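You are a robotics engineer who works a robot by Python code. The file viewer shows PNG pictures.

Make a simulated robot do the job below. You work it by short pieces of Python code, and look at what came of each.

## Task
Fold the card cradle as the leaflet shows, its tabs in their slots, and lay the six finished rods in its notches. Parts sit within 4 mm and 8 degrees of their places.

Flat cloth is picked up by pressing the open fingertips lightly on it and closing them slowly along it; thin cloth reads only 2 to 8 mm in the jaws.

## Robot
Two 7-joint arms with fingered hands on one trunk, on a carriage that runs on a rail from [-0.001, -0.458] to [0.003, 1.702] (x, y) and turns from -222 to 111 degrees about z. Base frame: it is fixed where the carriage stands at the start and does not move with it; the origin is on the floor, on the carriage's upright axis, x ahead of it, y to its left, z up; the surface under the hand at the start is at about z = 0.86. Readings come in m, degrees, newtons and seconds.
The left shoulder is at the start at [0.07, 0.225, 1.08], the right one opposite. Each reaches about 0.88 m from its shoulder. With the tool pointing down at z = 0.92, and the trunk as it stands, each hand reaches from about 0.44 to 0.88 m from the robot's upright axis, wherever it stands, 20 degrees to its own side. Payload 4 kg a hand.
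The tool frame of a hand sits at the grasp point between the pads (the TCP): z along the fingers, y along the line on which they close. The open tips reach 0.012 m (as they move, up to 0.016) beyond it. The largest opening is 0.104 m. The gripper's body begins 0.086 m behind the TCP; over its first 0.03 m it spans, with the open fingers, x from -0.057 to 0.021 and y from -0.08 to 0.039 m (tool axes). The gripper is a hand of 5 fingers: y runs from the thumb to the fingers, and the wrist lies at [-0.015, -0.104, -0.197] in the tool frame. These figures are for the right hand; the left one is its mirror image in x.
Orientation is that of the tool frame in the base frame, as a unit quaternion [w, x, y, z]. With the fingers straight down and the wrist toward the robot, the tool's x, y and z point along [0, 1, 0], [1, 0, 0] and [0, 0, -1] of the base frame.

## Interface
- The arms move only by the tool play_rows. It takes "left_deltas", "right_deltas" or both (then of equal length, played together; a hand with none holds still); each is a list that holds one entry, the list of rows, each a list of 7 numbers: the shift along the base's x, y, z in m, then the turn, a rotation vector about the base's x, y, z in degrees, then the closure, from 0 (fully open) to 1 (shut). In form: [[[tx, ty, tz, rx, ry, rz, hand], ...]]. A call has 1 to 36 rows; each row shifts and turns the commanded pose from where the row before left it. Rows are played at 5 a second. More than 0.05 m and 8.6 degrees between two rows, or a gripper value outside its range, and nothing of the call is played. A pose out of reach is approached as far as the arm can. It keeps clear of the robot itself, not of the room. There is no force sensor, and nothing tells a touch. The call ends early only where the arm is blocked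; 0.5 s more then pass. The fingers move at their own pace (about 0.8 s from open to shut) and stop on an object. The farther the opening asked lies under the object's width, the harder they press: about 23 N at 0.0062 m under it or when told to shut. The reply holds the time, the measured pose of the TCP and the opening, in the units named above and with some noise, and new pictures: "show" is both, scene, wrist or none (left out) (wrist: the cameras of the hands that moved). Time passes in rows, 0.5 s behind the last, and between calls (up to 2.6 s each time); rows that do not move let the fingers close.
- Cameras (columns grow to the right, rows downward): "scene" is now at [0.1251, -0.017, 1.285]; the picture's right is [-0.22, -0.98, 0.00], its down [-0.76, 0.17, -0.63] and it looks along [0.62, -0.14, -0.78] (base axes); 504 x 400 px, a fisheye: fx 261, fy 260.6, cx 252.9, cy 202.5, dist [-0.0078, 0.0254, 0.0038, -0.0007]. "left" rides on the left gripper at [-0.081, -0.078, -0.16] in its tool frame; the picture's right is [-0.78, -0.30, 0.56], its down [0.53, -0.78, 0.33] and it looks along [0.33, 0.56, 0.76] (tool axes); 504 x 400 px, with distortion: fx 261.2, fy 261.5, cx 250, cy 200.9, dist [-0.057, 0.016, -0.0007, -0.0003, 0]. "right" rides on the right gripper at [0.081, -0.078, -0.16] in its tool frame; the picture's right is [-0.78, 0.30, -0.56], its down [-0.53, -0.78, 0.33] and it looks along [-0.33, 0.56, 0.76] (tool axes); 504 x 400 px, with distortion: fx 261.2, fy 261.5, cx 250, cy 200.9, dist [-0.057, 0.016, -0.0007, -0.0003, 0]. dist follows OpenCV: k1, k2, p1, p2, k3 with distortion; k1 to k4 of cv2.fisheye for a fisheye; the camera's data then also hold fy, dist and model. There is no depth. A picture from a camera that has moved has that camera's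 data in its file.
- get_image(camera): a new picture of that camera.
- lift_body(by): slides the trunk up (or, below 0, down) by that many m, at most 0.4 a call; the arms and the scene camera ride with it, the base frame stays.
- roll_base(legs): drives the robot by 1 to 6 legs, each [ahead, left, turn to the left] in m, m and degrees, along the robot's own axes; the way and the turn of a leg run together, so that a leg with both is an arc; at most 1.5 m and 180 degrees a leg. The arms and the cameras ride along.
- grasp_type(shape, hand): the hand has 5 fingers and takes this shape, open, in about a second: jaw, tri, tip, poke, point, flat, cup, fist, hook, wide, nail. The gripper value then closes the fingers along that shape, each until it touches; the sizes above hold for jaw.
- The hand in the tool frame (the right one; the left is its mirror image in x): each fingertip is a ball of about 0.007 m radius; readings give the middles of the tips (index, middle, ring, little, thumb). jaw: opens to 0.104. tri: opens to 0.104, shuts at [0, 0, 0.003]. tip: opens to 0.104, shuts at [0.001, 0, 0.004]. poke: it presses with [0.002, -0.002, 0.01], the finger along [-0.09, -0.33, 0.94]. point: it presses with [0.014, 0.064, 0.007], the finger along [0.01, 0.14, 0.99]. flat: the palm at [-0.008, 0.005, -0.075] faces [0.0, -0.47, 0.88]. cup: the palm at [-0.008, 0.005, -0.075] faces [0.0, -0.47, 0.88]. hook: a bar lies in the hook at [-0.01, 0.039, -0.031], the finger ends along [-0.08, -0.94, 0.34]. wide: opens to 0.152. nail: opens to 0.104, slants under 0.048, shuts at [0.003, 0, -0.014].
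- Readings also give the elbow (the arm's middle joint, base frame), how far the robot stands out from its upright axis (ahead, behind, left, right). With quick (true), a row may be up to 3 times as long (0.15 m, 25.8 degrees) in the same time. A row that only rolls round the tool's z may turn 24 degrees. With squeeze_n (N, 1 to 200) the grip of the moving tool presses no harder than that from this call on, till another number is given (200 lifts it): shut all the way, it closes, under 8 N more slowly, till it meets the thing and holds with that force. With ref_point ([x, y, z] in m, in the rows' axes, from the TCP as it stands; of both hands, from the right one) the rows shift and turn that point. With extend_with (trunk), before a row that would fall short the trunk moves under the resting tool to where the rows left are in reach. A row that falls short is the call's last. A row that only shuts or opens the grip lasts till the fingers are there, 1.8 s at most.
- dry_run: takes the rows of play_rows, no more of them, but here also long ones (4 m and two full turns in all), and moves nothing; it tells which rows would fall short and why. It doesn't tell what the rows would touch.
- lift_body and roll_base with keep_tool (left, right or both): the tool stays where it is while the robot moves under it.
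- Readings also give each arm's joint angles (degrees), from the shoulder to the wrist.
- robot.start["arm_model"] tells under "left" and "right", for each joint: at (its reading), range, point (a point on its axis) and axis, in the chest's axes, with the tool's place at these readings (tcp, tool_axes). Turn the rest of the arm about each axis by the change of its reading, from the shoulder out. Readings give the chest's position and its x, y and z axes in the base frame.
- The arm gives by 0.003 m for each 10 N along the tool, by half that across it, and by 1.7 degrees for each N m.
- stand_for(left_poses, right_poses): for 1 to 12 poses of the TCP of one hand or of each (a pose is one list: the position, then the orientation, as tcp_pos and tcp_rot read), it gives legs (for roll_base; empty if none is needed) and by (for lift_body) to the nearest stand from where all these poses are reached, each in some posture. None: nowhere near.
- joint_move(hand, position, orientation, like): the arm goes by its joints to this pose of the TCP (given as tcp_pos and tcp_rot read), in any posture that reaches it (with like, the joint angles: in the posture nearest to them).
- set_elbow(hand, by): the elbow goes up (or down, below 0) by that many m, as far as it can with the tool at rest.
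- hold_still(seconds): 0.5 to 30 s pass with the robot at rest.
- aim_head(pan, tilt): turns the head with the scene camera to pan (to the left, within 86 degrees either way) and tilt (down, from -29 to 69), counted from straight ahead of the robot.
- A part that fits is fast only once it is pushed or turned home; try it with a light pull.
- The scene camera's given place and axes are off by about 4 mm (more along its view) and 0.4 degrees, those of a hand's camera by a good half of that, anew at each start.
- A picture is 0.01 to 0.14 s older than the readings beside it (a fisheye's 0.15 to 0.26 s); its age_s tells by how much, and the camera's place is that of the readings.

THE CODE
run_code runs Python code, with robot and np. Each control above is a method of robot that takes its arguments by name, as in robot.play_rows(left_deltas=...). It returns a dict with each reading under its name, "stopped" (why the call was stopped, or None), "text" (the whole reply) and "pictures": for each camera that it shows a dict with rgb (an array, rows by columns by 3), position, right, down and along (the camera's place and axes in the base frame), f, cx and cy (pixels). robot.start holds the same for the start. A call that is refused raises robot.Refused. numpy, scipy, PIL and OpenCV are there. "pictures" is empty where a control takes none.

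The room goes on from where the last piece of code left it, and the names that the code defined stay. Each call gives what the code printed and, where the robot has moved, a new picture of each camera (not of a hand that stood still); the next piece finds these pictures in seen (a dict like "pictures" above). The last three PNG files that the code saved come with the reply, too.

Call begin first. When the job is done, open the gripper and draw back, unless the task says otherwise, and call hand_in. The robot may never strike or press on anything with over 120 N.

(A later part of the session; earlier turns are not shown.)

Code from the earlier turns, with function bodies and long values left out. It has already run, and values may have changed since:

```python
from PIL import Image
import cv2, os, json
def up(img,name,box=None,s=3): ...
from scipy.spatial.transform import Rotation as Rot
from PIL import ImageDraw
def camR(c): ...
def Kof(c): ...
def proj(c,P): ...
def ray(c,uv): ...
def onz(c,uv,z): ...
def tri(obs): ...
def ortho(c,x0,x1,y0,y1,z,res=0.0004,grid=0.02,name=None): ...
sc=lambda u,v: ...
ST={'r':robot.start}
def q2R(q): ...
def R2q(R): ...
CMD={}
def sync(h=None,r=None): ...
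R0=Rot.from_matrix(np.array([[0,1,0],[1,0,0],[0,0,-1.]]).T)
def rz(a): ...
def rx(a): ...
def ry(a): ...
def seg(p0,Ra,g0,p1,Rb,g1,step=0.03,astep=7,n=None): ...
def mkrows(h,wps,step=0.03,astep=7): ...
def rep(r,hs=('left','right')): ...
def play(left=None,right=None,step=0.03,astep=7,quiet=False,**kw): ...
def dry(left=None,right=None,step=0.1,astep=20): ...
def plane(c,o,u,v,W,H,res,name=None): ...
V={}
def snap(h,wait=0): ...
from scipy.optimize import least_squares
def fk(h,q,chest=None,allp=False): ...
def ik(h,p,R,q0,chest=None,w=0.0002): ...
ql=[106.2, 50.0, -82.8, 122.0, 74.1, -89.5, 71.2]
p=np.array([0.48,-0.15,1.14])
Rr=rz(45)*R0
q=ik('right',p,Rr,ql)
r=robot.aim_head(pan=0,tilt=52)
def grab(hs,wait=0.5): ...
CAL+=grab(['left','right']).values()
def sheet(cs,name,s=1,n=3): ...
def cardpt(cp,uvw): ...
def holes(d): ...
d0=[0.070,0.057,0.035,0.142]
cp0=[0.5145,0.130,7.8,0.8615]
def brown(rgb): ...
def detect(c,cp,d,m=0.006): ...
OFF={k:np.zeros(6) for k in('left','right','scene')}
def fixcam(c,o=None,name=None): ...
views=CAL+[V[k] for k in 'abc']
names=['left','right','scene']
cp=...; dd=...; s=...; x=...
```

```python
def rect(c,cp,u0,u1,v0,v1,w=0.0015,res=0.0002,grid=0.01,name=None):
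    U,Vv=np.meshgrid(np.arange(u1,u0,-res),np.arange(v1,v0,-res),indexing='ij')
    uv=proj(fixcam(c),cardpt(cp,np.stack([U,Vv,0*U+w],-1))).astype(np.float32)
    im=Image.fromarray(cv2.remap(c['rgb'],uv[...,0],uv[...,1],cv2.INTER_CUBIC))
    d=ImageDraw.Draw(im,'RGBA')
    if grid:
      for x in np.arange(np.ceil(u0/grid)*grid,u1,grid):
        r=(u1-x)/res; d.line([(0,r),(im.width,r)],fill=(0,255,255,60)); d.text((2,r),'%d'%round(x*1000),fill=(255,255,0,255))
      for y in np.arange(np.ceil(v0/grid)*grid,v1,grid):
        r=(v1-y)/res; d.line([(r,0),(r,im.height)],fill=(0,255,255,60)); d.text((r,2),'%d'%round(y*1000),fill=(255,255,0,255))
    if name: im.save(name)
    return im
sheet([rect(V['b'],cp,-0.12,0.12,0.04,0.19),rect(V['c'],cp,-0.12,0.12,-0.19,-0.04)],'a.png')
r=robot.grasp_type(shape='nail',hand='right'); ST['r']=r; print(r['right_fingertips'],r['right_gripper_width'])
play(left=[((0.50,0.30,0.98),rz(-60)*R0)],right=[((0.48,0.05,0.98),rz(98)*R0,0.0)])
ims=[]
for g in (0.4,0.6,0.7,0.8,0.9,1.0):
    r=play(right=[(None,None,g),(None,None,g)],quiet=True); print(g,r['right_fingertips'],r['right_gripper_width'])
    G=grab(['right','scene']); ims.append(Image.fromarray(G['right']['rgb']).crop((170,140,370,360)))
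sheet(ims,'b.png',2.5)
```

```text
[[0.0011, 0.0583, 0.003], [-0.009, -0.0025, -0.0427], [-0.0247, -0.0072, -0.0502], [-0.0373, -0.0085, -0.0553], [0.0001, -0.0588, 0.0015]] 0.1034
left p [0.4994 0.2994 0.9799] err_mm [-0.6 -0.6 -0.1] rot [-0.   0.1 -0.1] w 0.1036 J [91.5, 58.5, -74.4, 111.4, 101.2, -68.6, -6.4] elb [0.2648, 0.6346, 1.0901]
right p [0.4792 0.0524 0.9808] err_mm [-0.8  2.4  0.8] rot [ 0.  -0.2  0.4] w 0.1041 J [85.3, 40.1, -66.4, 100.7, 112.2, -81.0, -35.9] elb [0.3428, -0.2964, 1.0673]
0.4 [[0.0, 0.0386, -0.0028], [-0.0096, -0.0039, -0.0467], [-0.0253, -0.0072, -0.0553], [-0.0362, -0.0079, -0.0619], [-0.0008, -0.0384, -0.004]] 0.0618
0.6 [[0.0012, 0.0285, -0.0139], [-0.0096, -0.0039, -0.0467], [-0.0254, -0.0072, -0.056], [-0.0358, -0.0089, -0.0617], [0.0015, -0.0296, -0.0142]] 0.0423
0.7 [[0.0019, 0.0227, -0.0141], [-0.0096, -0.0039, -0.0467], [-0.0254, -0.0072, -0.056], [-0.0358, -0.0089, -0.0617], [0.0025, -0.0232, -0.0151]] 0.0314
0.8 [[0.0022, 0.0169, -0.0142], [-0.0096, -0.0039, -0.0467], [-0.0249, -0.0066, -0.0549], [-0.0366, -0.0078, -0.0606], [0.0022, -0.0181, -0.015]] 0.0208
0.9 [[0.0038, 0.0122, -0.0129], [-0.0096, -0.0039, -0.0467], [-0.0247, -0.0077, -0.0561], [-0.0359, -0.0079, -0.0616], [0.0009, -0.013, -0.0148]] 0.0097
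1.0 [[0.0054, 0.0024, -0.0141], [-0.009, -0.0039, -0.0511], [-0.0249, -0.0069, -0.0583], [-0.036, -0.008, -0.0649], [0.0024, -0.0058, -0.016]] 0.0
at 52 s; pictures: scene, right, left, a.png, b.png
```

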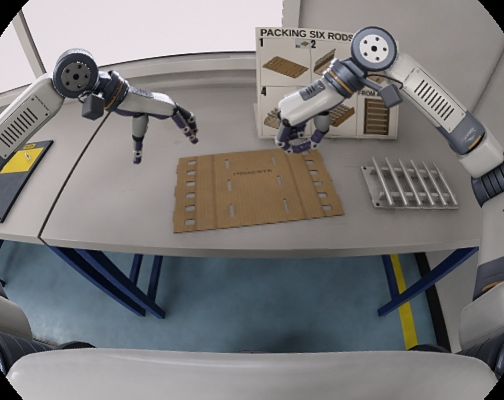

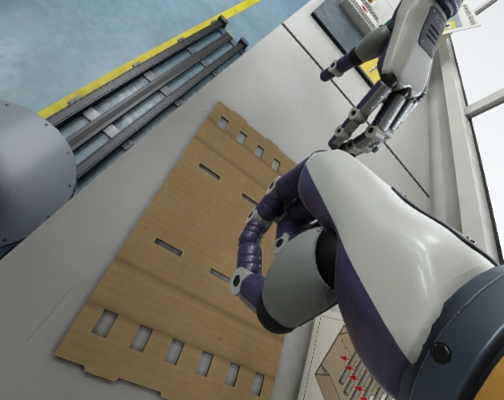

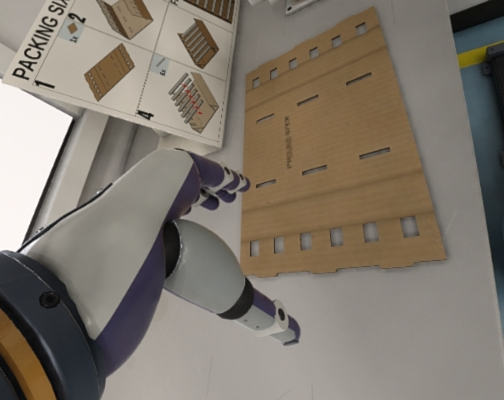

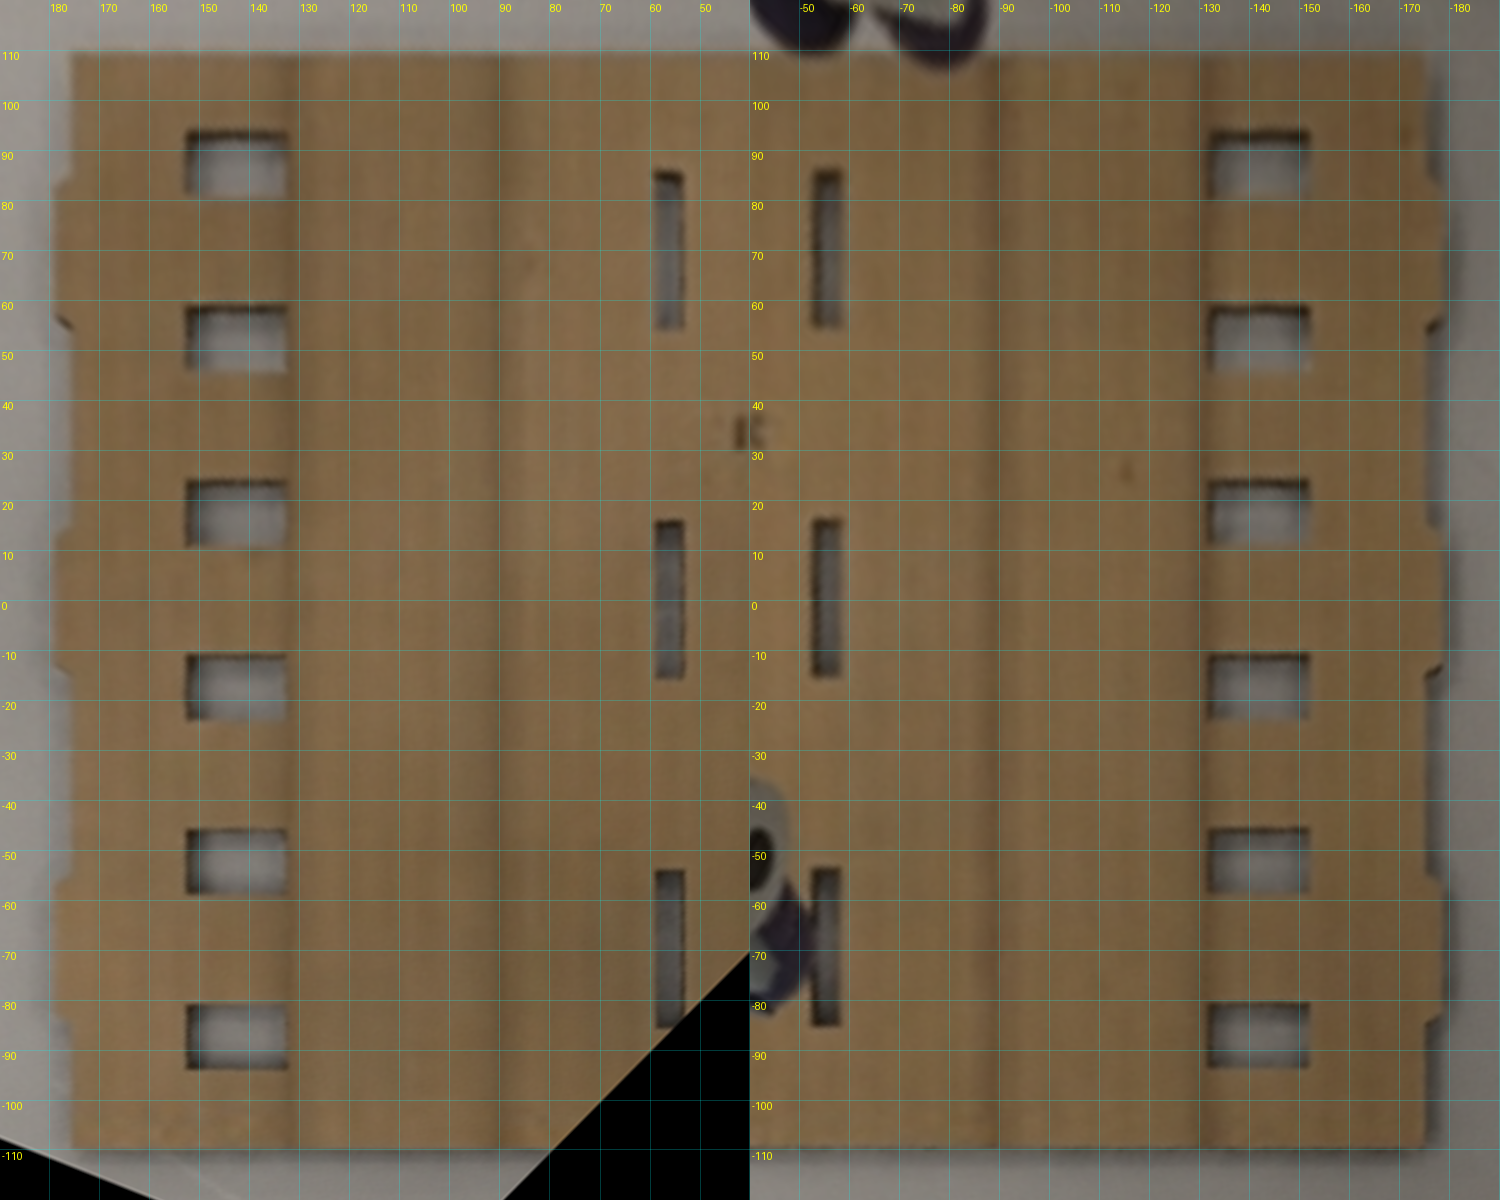

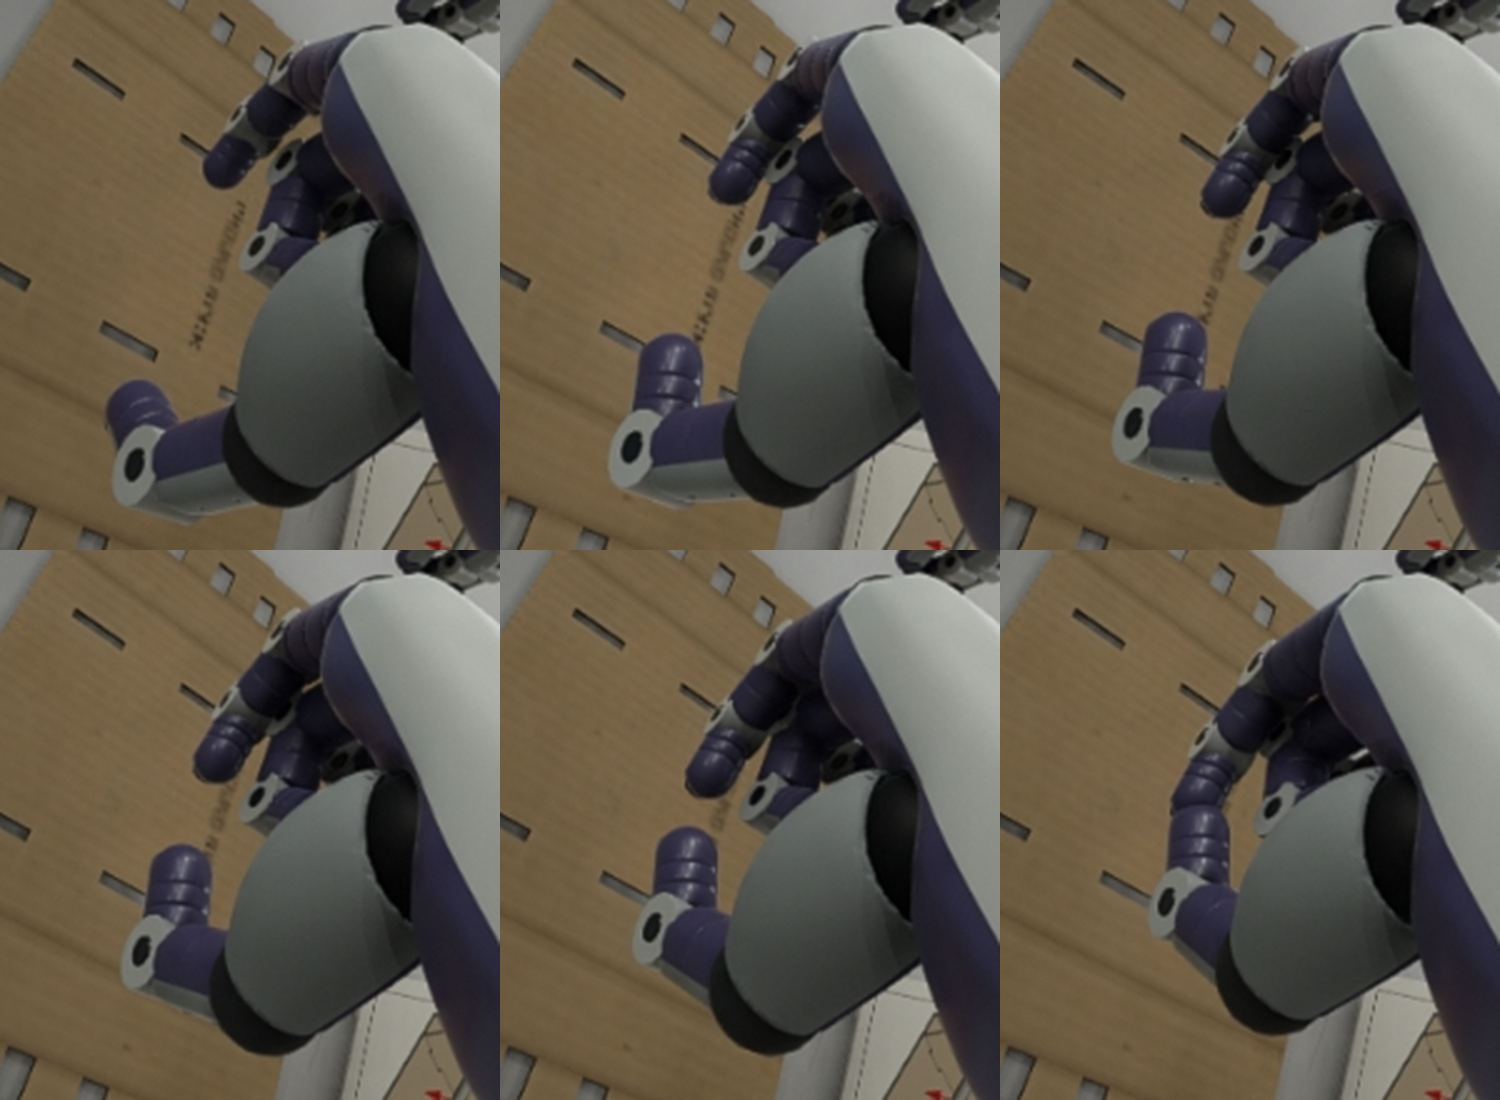

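```python
xa=np.array([-0.75,0.4,0.5]);xa/=np.linalg.norm(xa);ya=np.array([0.4,0.75,0]);ya/=np.linalg.norm(ya)
Rv=Rot.from_matrix(np.array([xa,ya,np.cross(xa,ya)]).T)
w=dict(left=[((0.55,0.27,0.93),R0)],right=[((0.56,0.05,1.03),Rv,0.6),((0.562,0.125,1.02),)])
print(dry(**w)['text'])
play(**w)
G=grab(['left']); 
def toolview(c,h,r,name=None,y0=-0.075,y1=0.075,z0=-0.08,z1=0.03,res=0.00012,x=0.0):
    p=np.array(r[h+'_tcp_pos']);R=q2R(r[h+'_tcp_rot'])
    Z,Y=np.meshgrid(np.arange(z0,z1,res),np.arange(y1,y0,-res),indexing='ij')
    W=R.apply(np.stack([0*Y+x,Y,Z],-1).reshape(-1,3)).reshape(Y.shape+(3,))+p
    uv=proj(fixcam(c),W).astype(np.float32)
    im=Image.fromarray(cv2.remap(c['rgb'],uv[...,0],uv[...,1],cv2.INTER_CUBIC)); d=ImageDraw.Draw(im,'RGBA')
    for z in np.arange(np.ceil(z0/.01)*.01,z1,.01): d.line([(0,(z-z0)/res),(im.width,(z-z0)/res)],fill=(0,255,255,70)); d.text((2,(z-z0)/res),'%d'%round(z*1000),fill=(255,255,0,255))
    for y in np.arange(np.ceil(y0/.01)*.01,y1,.01): d.line([((y1-y)/res,0),((y1-y)/res,im.height)],fill=(0,255,255,70)); d.text(((y1-y)/res,2),'%d'%round(y*1000),fill=(255,255,0,255))
    for t in r[h+'_fingertips']:
        a,b=(y1-t[1])/res,(t[2]-z0)/res; q=0.007/res; d.ellipse([a-q,b-q,a+q,b+q],outline=(255,0,0,160))
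    if name: im.save(name)
    return im
toolview(G['left'],'right',ST['r'],'a.png')
```

```text
every row is in reach
left fingertips at the last pose, as now bent (base frame): [[0.609, 0.265, 0.927], [0.61, 0.282, 0.926], [0.611, 0.299, 0.93], [0.608, 0.314, 0.949], [0.492, 0.271, 0.928]]
right fingertips at the last pose, as now bent (base frame): [[0.565, 0.127, 1.036], [0.593, 0.107, 1.067], [0.608, 0.097, 1.064], [0.618, 0.089, 1.063], [0.564, 0.118, 1.036]]
left p [0.5503 0.2709 0.9312] err_mm [0.3 0.9 1.2] rot [ 0.3  0.3 -0.2] w 0.1036 J [91.1, 44.7, -84.9, 115.8, 58.3, -83.0, 71.6] elb [0.3255, 0.5817, 1.1009]
right p [0.5622 0.1267 1.0223] err_mm [0.2 1.7 2.3] rot [0.  0.1 0.2] w 0.0416 J [87.3, 25.4, -68.6, 72.8, 116.4, -77.4, -4.2] elb [0.3843, -0.2235, 1.0867]
at 58 s; pictures: scene, right, left, a.png
```

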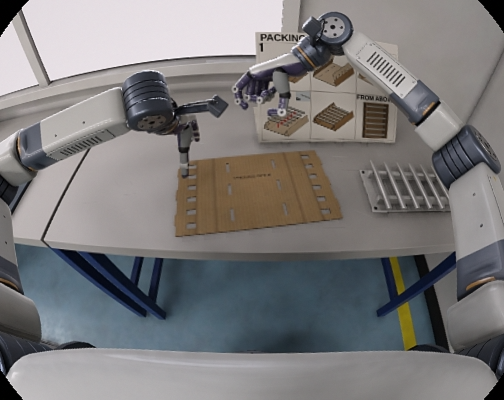

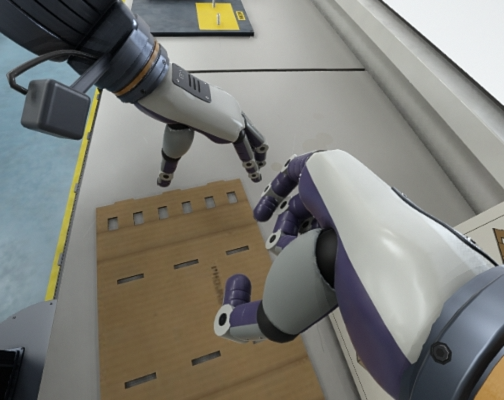

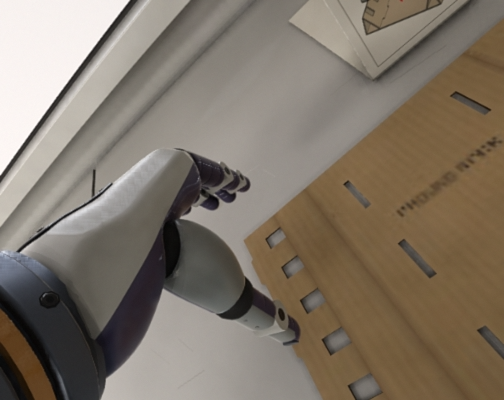

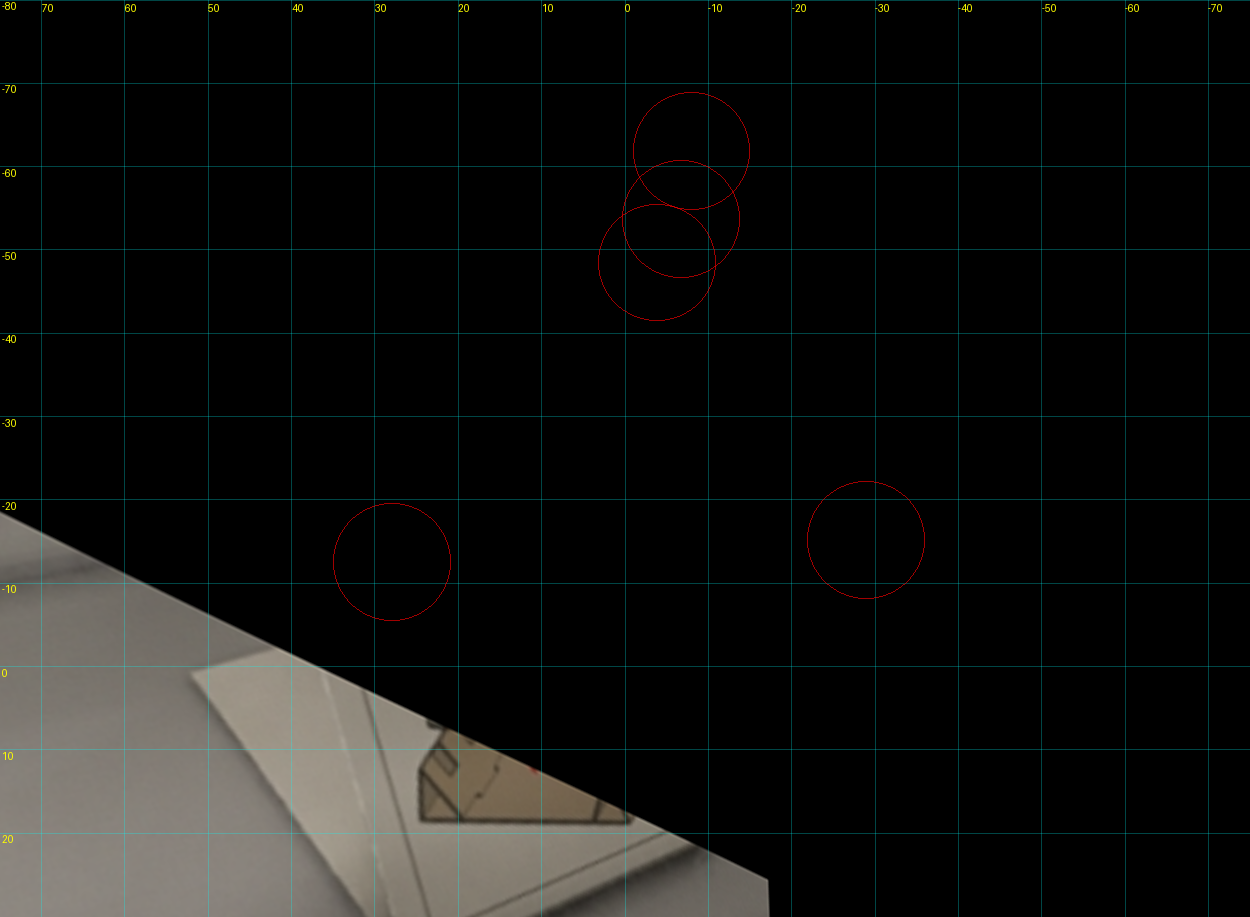

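```python
Rl=rz(-35)*R0
pl=np.array([0.54,0.27,0.97])
cam=pl+Rl.apply([-0.081,-0.078,-0.16])
a=Rl.apply([0.33,0.56,0.76])+Rl.apply([-0.78,-0.30,0.56])*0.55+Rl.apply([0.53,-0.78,0.33])*(-0.35); a/=np.linalg.norm(a)
tp=cam+a*0.17; print(cam,a,tp)
xa=-a; ya=np.cross([0,0,-1],xa); ya/=np.linalg.norm(ya); Rv=Rot.from_matrix(np.array([xa,ya,np.cross(xa,ya)]).T); print(Rv.as_matrix())
pr=tp-Rv.apply([0,0,-0.014])
w=dict(left=[(None,None,None,3),(pl,Rl)],right=[((0.56,0.07,1.03),),(pr,Rv)])
print(dry(**w)['text'])
```

```text
[0.4296 0.2484 1.13  ] [ 0.3206 -0.5145 -0.7953] [0.4842 0.1609 0.9948]
[[-0.3206  0.8487 -0.4206]
 [ 0.5145  0.5289  0.675 ]
 [ 0.7953 -0.     -0.6062]]
every row is in reach
left fingertips at the last pose, as now bent (base frame): [[0.585, 0.233, 0.967], [0.596, 0.247, 0.966], [0.606, 0.26, 0.97], [0.613, 0.274, 0.989], [0.493, 0.306, 0.968]]
right fingertips at the last pose, as now bent (base frame): [[0.507, 0.178, 0.996], [0.497, 0.133, 1.01], [0.503, 0.118, 1.001], [0.509, 0.107, 0.996], [0.459, 0.146, 0.997]]
at 58 s; pictures: scene
```

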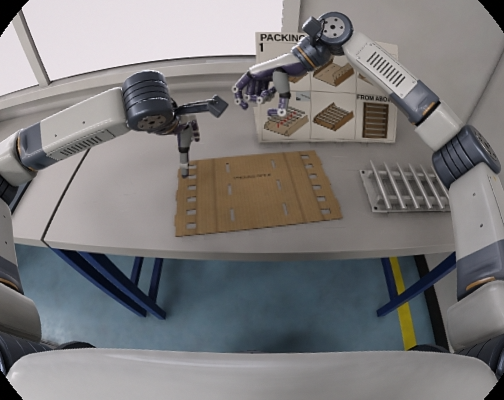

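```python
play(**w)
G=grab(['left']); toolview(G['left'],'right',ST['r'],'a.png')
```

```text
left p [0.5398 0.2714 0.9698] err_mm [-0.2  1.4 -0.2] rot [ 0.1  0.1 -0.4] w 0.1036 J [93.2, 51.1, -78.5, 111.8, 80.6, -69.2, 27.6] elb [0.2972, 0.6112, 1.0985]
right p [0.48   0.1701 0.9872] err_mm [ 1.7 -0.3  0.9] rot [0.1 0.3 0.3] w 0.0412 J [80.0, 41.8, -75.3, 109.1, 103.0, -40.7, 45.9] elb [0.3294, -0.3039, 1.0357]
at 60 s; pictures: scene, right, left, a.png
```

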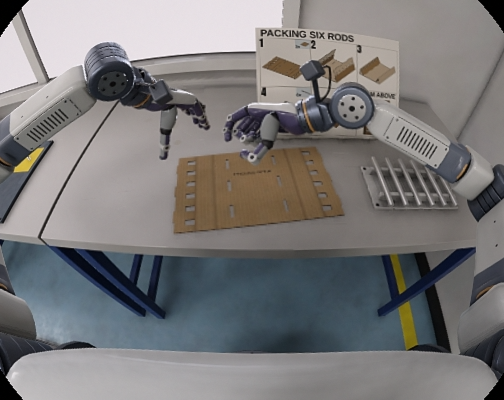

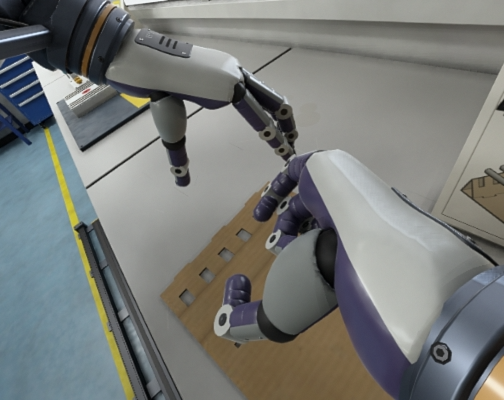

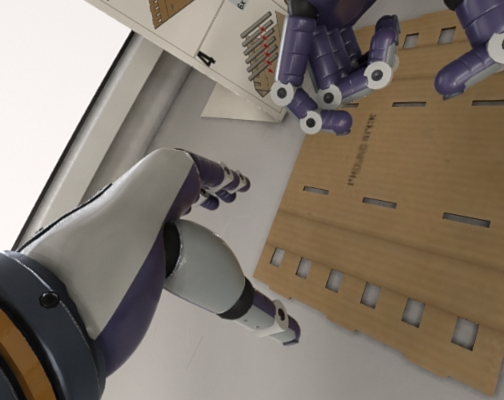

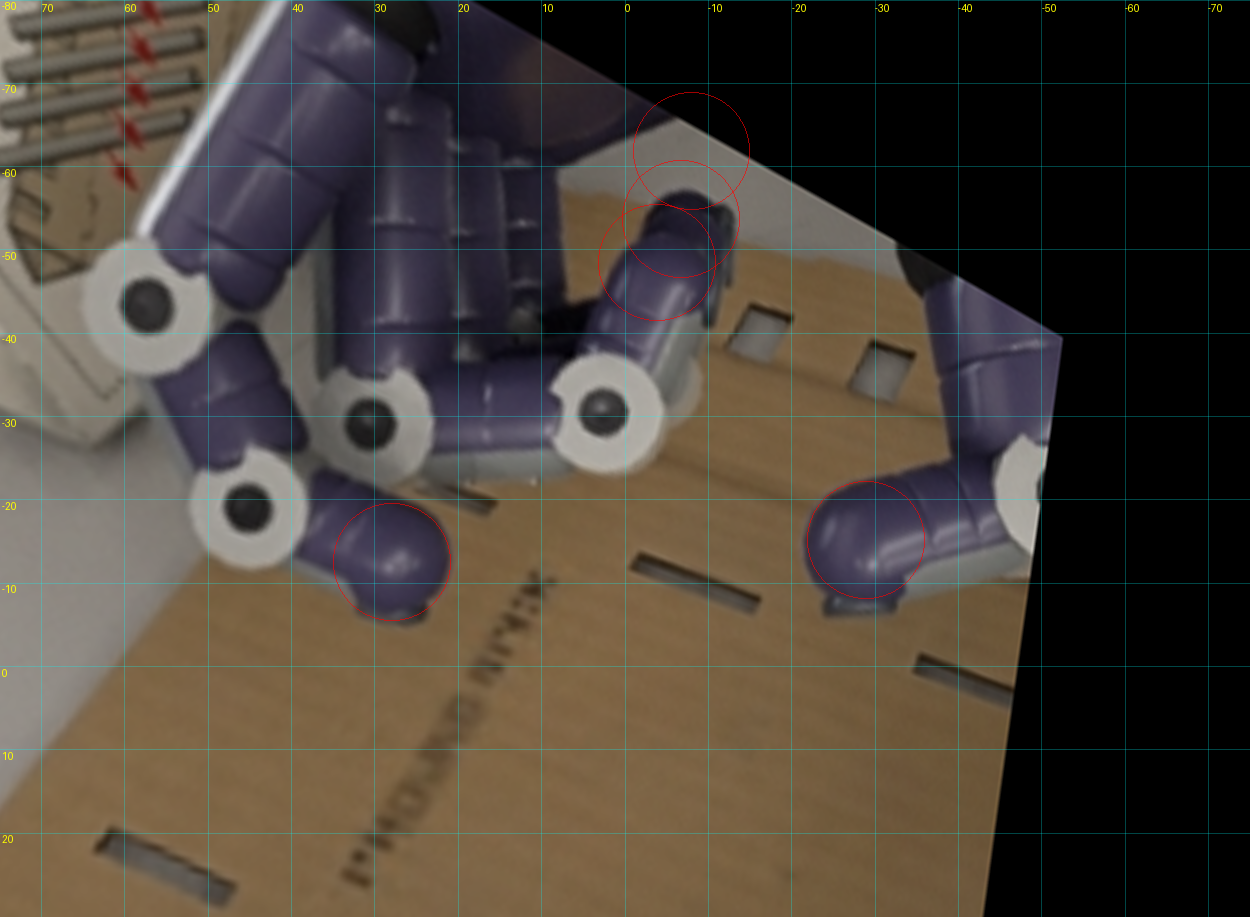

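```python
def C(u,v,z): 
    p=cardpt(cp,[u,v,0]); p[2]=z; return p
def toC(p):
    p=np.asarray(p,float); q=rz(-cp[2]).apply(p-np.array([cp[0],cp[1],0])); return q
def tips(h,r=None):
    r=r or ST['r']; return q2R(r[h+'_tcp_rot']).apply(np.array(r[h+'_fingertips']))+np.array(r[h+'_tcp_pos'])
def st(h,idx=(0,4)):
    r=ST['r']; e=(np.array(r[h+'_tcp_pos'])-CMD[h]['p'])*1000
    print(h[0],'cmd',(toC(CMD[h]['p'])*1000).round(1),'err',rz(-cp[2]).apply(e).round(1),'tips',[tuple((toC(t)*1000).round(1).tolist()) for t in tips(h)[list(idx)]],'tool',[tuple(np.round(np.array(r[h+'_fingertips'][i])*1000,1).tolist()) for i in idx])
RR=rz(90+cp[2])*R0; RL=rz(-90+cp[2])*R0
play(right=[(C(0.035,-0.17,0.96),RR,0.6)])
play(left=[(C(-0.06,0.045,0.92),rz(-35)*R0,0.45),(C(-0.06,0.045,0.884),)]); st('left',(0,1,4))
for z in np.arange(0.880,0.8705,-0.0015):
    play(left=[(C(-0.06,0.045,z),)],quiet=True); st('left',(0,1,4))
```

```text
right p [ 0.5717 -0.0368  0.9605] err_mm [-0.4 -0.7  0.5] rot [0.2 0.1 0.2] w 0.0412 J [82.9, 39.5, -64.4, 77.5, 112.2, -90.2, -57.2] elb [0.3412, -0.297, 1.0568]
left p [0.4475 0.167  0.8824] err_mm [-1.2  3.1 -1.6] rot [ 0.2  0.1 -0.1] w 0.0519 J [84.7, 39.6, -85.6, 128.4, 57.0, -71.9, 57.3] elb [0.3427, 0.5575, 1.0598]
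l cmd [-60.  45. 884.] err [-0.8  3.2 -1.6] tips [(-40.4, 21.6, 878.1), (-28.9, 32.6, 878.4), (-83.9, 69.6, 880.0)] tool [(-5.6, 33.0, 4.2), (10.3, 34.0, 3.9), (-0.1, -31.5, 2.5)]
l cmd [-60.  45. 880.] err [ 1.1  1.6 -0.5] tips [(-36.4, 17.5, 876.2), (-26.2, 30.7, 875.4), (-85.6, 71.6, 876.7)] tool [(-6.0, 36.3, 3.2), (10.6, 34.8, 4.0), (0.1, -36.6, 2.9)]
l cmd [-60.   45.  878.5] err [ 1.   2.3 -0.3] tips [(-36.6, 18.1, 874.9), (-26.3, 31.3, 874.1), (-85.7, 72.3, 875.4)] tool [(-6.0, 36.3, 3.2), (10.6, 34.8, 4.0), (0.1, -36.6, 2.9)]
l cmd [-60.  45. 877.] err [ 0.1  1.8 -1.9] tips [(-37.4, 17.6, 871.8), (-27.2, 30.8, 871.0), (-86.5, 71.8, 872.3)] tool [(-6.0, 36.3, 3.2), (10.6, 34.8, 4.0), (0.1, -36.6, 2.9)]
l cmd [-60.   45.  875.5] err [ 1.7  2.9 -0.8] tips [(-35.9, 18.7, 871.4), (-25.6, 31.9, 870.6), (-85.0, 72.9, 871.9)] tool [(-6.0, 36.3, 3.2), (10.6, 34.8, 4.0), (0.1, -36.6, 2.9)]
l cmd [-60.  45. 874.] err [2.  0.4 0.7] tips [(-36.4, 17.3, 870.2), (-25.3, 29.4, 870.8), (-84.7, 70.5, 871.8)] tool [(-5.8, 35.0, 4.5), (10.6, 34.8, 4.0), (0.1, -36.6, 2.9)]
l cmd [-60.   45.  872.5] err [1.7 0.2 2. ] tips [(-36.7, 17.1, 870.1), (-24.0, 29.0, 870.6), (-85.0, 70.3, 871.5)] tool [(-5.8, 35.0, 4.5), (11.6, 36.2, 4.0), (0.1, -36.6, 2.9)]
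l cmd [-60.  45. 871.] err [1.7 1.  3.7] tips [(-36.3, 17.3, 870.6), (-24.9, 29.8, 870.4), (-84.8, 70.3, 871.5)] tool [(-5.9, 35.6, 4.4), (11.0, 35.4, 4.6), (-0.3, -36.0, 2.9)]
at 69 s; pictures: scene, right, left
```

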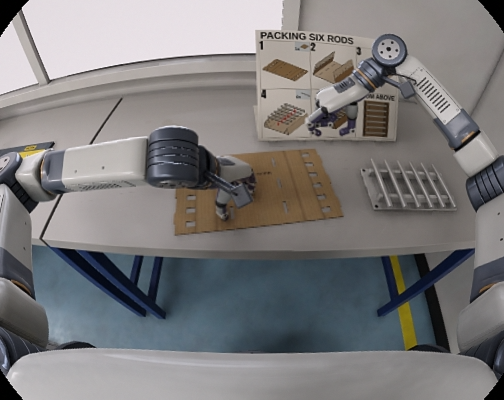

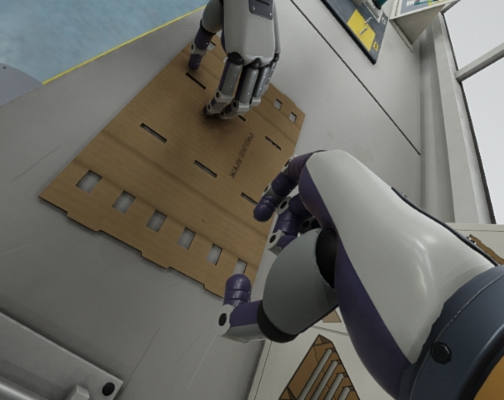

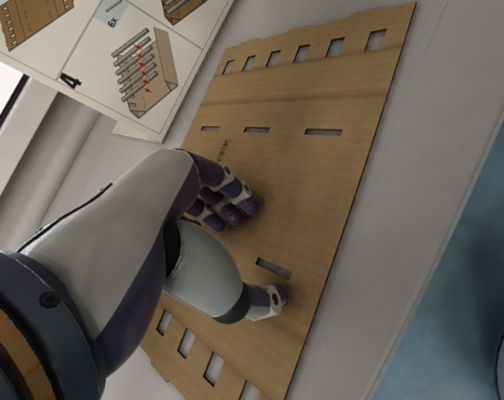

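```python
ZT=0.860
def Rt(side,tilt,yaw=0):
    # side -1: right hand, +1: left hand. tilt>0 raises the finger side
    base=rz(-side*90+yaw)*R0
    return rz(cp[2])*rx(-side*tilt)*base
TH={'right':np.array([0.0015,-0.029,-0.015]),'left':np.array([-0.0015,-0.029,-0.015])}
def at(pt,u,v,z,R,g=None,n=None):
    return (C(u,v,z)-R.apply(pt),R,g,n)
R8=Rt(-1,8); print(R8.as_matrix())
play(right=[at(TH['right'],0.035,-0.192,0.90,R8),at(TH['right'],0.035,-0.192,0.878,R8)]); st('right')
for z in np.arange(0.874,0.865,-0.0015):
    play(right=[at(TH['right'],0.035,-0.192,z,R8)],quiet=True); st('right')
```

```text
[[-0.9907 -0.1348 -0.0189]
 [-0.1361  0.9811  0.1379]
 [ 0.      0.1392 -0.9903]]
right p [ 0.5719 -0.0291  0.8681] err_mm [-0.5 -1.9  0.9] rot [-0.1  0.   0.2] w 0.0412 J [70.8, 41.4, -64.4, 77.4, 114.3, -80.4, -66.7] elb [0.323, -0.3042, 1.0057]
r cmd [  36.5 -161.2  867.2] err [-0.7 -1.8  0.9] tips [(35.1, -137.0, 884.4), (34.7, -193.7, 879.2)] tool [(0.6, 28.0, -12.6), (1.2, -28.9, -15.2)]
r cmd [  36.5 -161.2  863.2] err [-1.1 -0.   0.9] tips [(34.7, -135.2, 880.4), (34.4, -192.0, 875.2)] tool [(0.6, 28.0, -12.6), (1.2, -28.9, -15.2)]
r cmd [  36.5 -161.2  861.7] err [ 0.1 -0.7  1.1] tips [(35.9, -135.9, 879.1), (35.6, -192.6, 873.9)] tool [(0.6, 28.0, -12.6), (1.2, -28.9, -15.2)]
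r cmd [  36.5 -161.2  860.2] err [-0.9  1.8  1.2] tips [(34.9, -133.4, 877.7), (34.5, -190.2, 872.5)] tool [(0.6, 28.0, -12.6), (1.2, -28.9, -15.2)]
r cmd [  36.5 -161.2  858.7] err [-1.9  0.6  0.8] tips [(33.9, -134.6, 875.8), (33.5, -191.3, 870.6)] tool [(0.6, 28.0, -12.6), (1.2, -28.9, -15.2)]
r cmd [  36.5 -161.2  857.2] err [-0.8  1.1  2.1] tips [(35.0, -134.1, 875.6), (34.6, -190.8, 870.4)] tool [(0.6, 28.0, -12.6), (1.2, -28.9, -15.2)]
r cmd [  36.5 -161.2  855.7] err [-1.5  1.3  1.9] tips [(34.3, -133.9, 873.9), (33.9, -190.6, 868.7)] tool [(0.6, 28.0, -12.6), (1.2, -28.9, -15.2)]
r cmd [  36.5 -161.2  854.2] err [0.1 0.8 2.1] tips [(35.9, -134.4, 872.6), (35.5, -191.1, 867.4)] tool [(0.6, 28.0, -12.6), (1.2, -28.9, -15.2)]
at 75 s; pictures: scene, right
```

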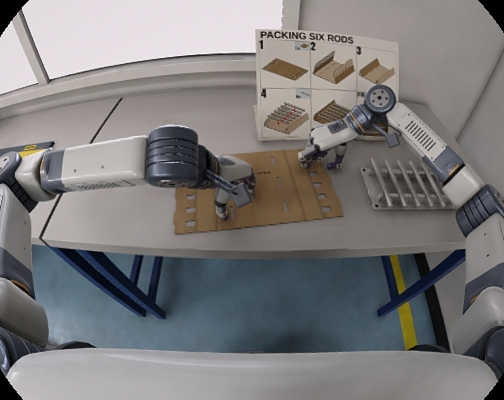

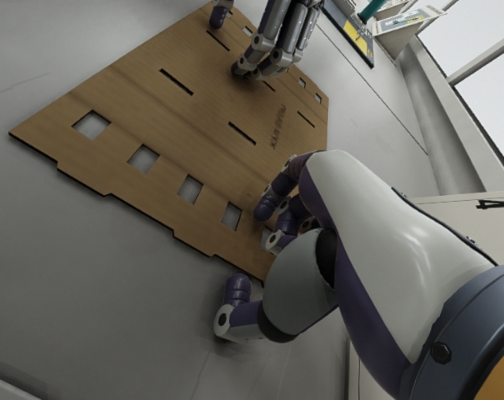

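```python
for z in (0.864,0.863):
    play(right=[at(TH['right'],0.035,-0.192,z,R8)],quiet=True); st('right')
```

```text
r cmd [  36.5 -161.2  853.2] err [0.4 1.2 3. ] tips [(36.2, -134.0, 872.4), (35.8, -190.7, 867.4)] tool [(0.6, 28.0, -12.6), (1.2, -28.9, -15.2)]
r cmd [  36.5 -161.2  852.2] err [0.1 0.9 3.9] tips [(35.8, -134.2, 872.2), (35.5, -190.9, 867.4)] tool [(0.6, 28.0, -12.6), (1.2, -28.9, -15.2)]
at 77 s; pictures: scene
```

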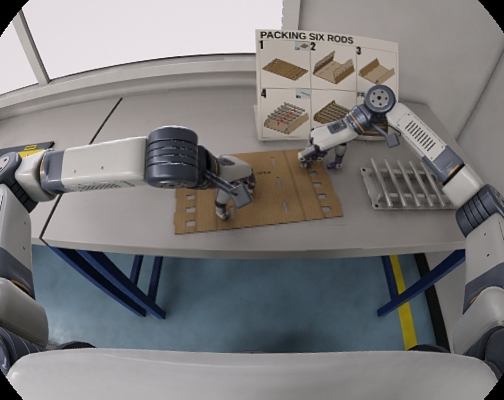

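```python
ims=[]
def crop(c,box): return Image.fromarray(c['rgb']).crop(box)
for v in (-0.187,-0.184,-0.182,-0.180,-0.178):
    r=play(right=[at(TH['right'],0.035,v,0.8645,R8)],quiet=True,show='wrist'); st('right'); ims.append(crop(r['pictures']['right'],(140,180,320,350)))
sheet(ims,'a.png',2.7)
```

```text
r cmd [  36.5 -156.2  853.7] err [-0.9 -0.1  3.1] tips [(34.9, -130.2, 872.9), (34.6, -187.0, 868.1)] tool [(0.6, 28.0, -12.6), (1.2, -28.9, -15.2)]
r cmd [  36.5 -153.2  853.7] err [ 0.7 -1.   3.6] tips [(36.5, -128.2, 873.5), (36.1, -184.9, 868.5)] tool [(0.6, 28.0, -12.6), (1.2, -28.9, -15.2)]
r cmd [  36.5 -151.2  853.7] err [-0.4 -0.4  3.5] tips [(35.5, -125.6, 873.4), (35.0, -182.3, 868.4)] tool [(0.6, 28.0, -12.6), (1.2, -28.9, -15.2)]
r cmd [  36.5 -149.2  853.7] err [ 0.3 -1.   3.7] tips [(36.1, -124.2, 873.6), (35.1, -182.2, 868.1)] tool [(0.6, 28.0, -12.6), (1.9, -30.2, -14.9)]
r cmd [  36.5 -147.2  853.7] err [ 0.7 -0.8  4.2] tips [(36.5, -121.9, 874.1), (36.4, -179.9, 868.5)] tool [(0.6, 28.0, -12.6), (0.9, -30.2, -14.8)]
at 80 s; pictures: scene, right, left, a.png
```

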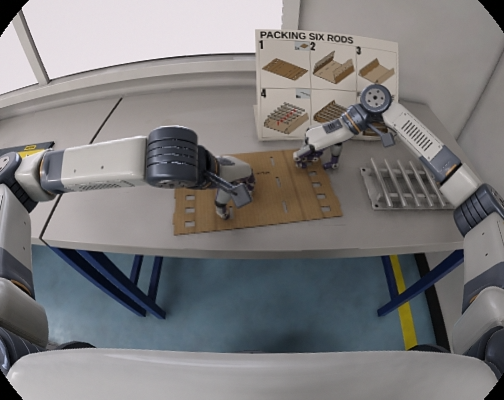

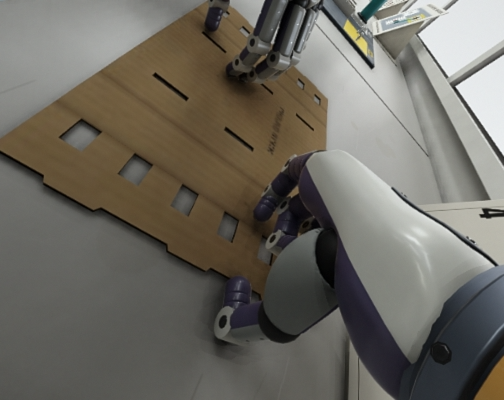

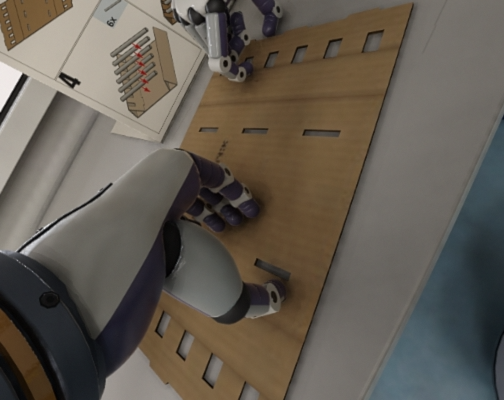

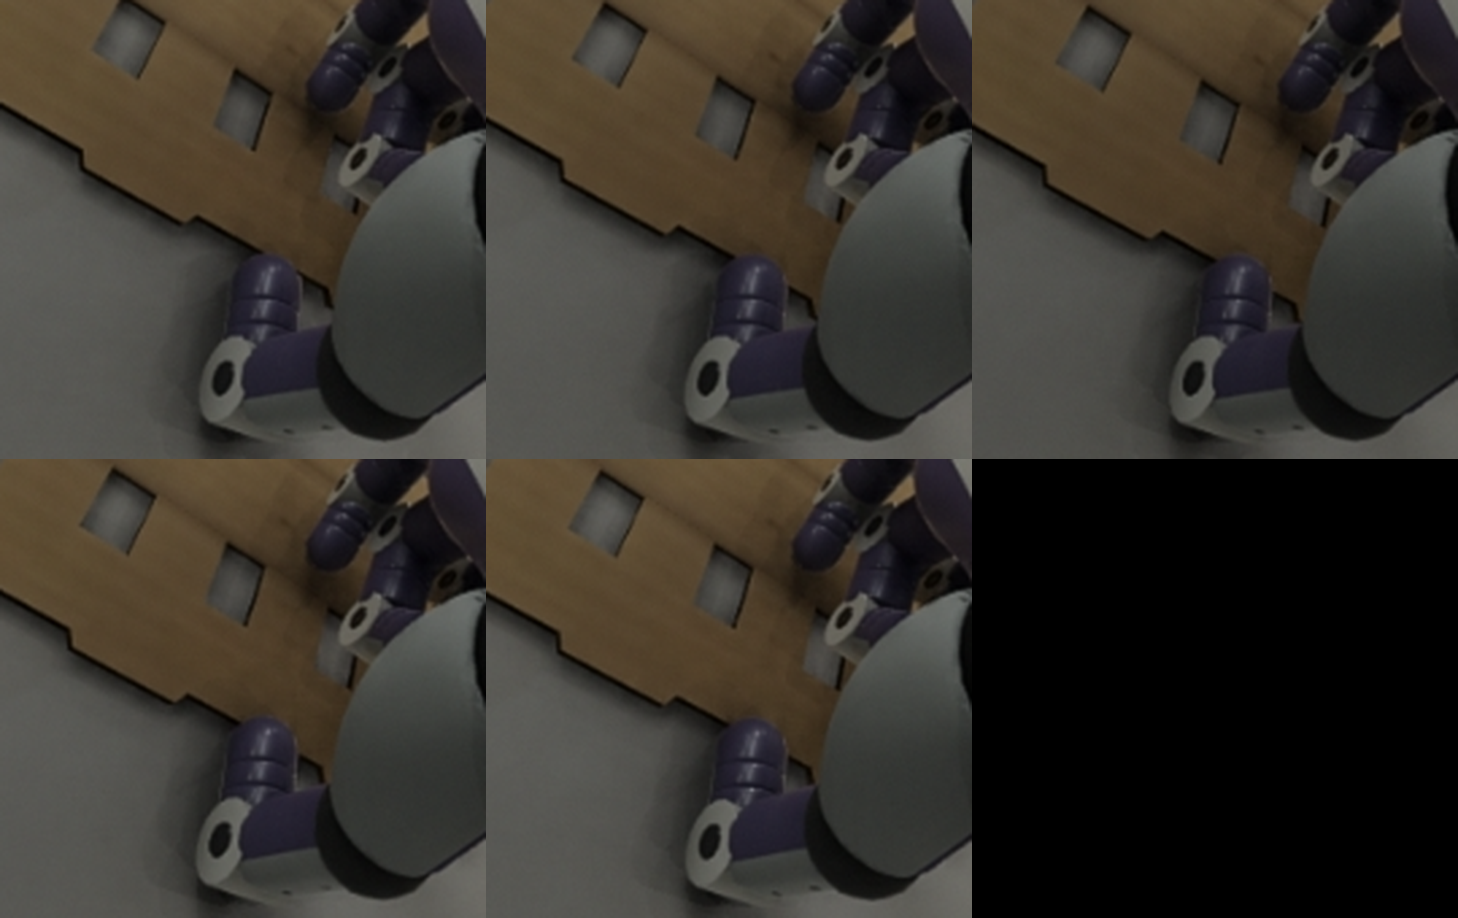

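```python
ims=[]
for v,z in ((-0.1775,0.869),(-0.177,0.873),(-0.176,0.878)):
    r=play(right=[at(TH['right'],0.035,v,z,R8,n=2)],quiet=True,show='wrist'); st('right'); ims.append(crop(r['pictures']['right'],(140,180,320,350)))
sheet(ims,'a.png',2.7)
```

```text
r cmd [  36.5 -146.7  858.2] err [ 1.2 -0.9 -0.3] tips [(37.0, -121.6, 874.2), (36.8, -180.0, 867.4)] tool [(0.6, 28.0, -12.6), (1.1, -30.8, -13.8)]
r cmd [  36.5 -146.2  862.2] err [ 0.6 -0.6 -1.7] tips [(36.5, -120.8, 876.7), (34.6, -177.1, 871.9)] tool [(0.6, 28.0, -12.6), (2.5, -28.5, -15.4)]
r cmd [  36.5 -145.2  867.2] err [-1.2 -0.2 -0.8] tips [(34.7, -119.3, 882.6), (33.0, -175.5, 877.1)] tool [(0.6, 28.0, -12.6), (2.3, -28.4, -14.6)]
at 83 s; pictures: scene, right, a.png
```

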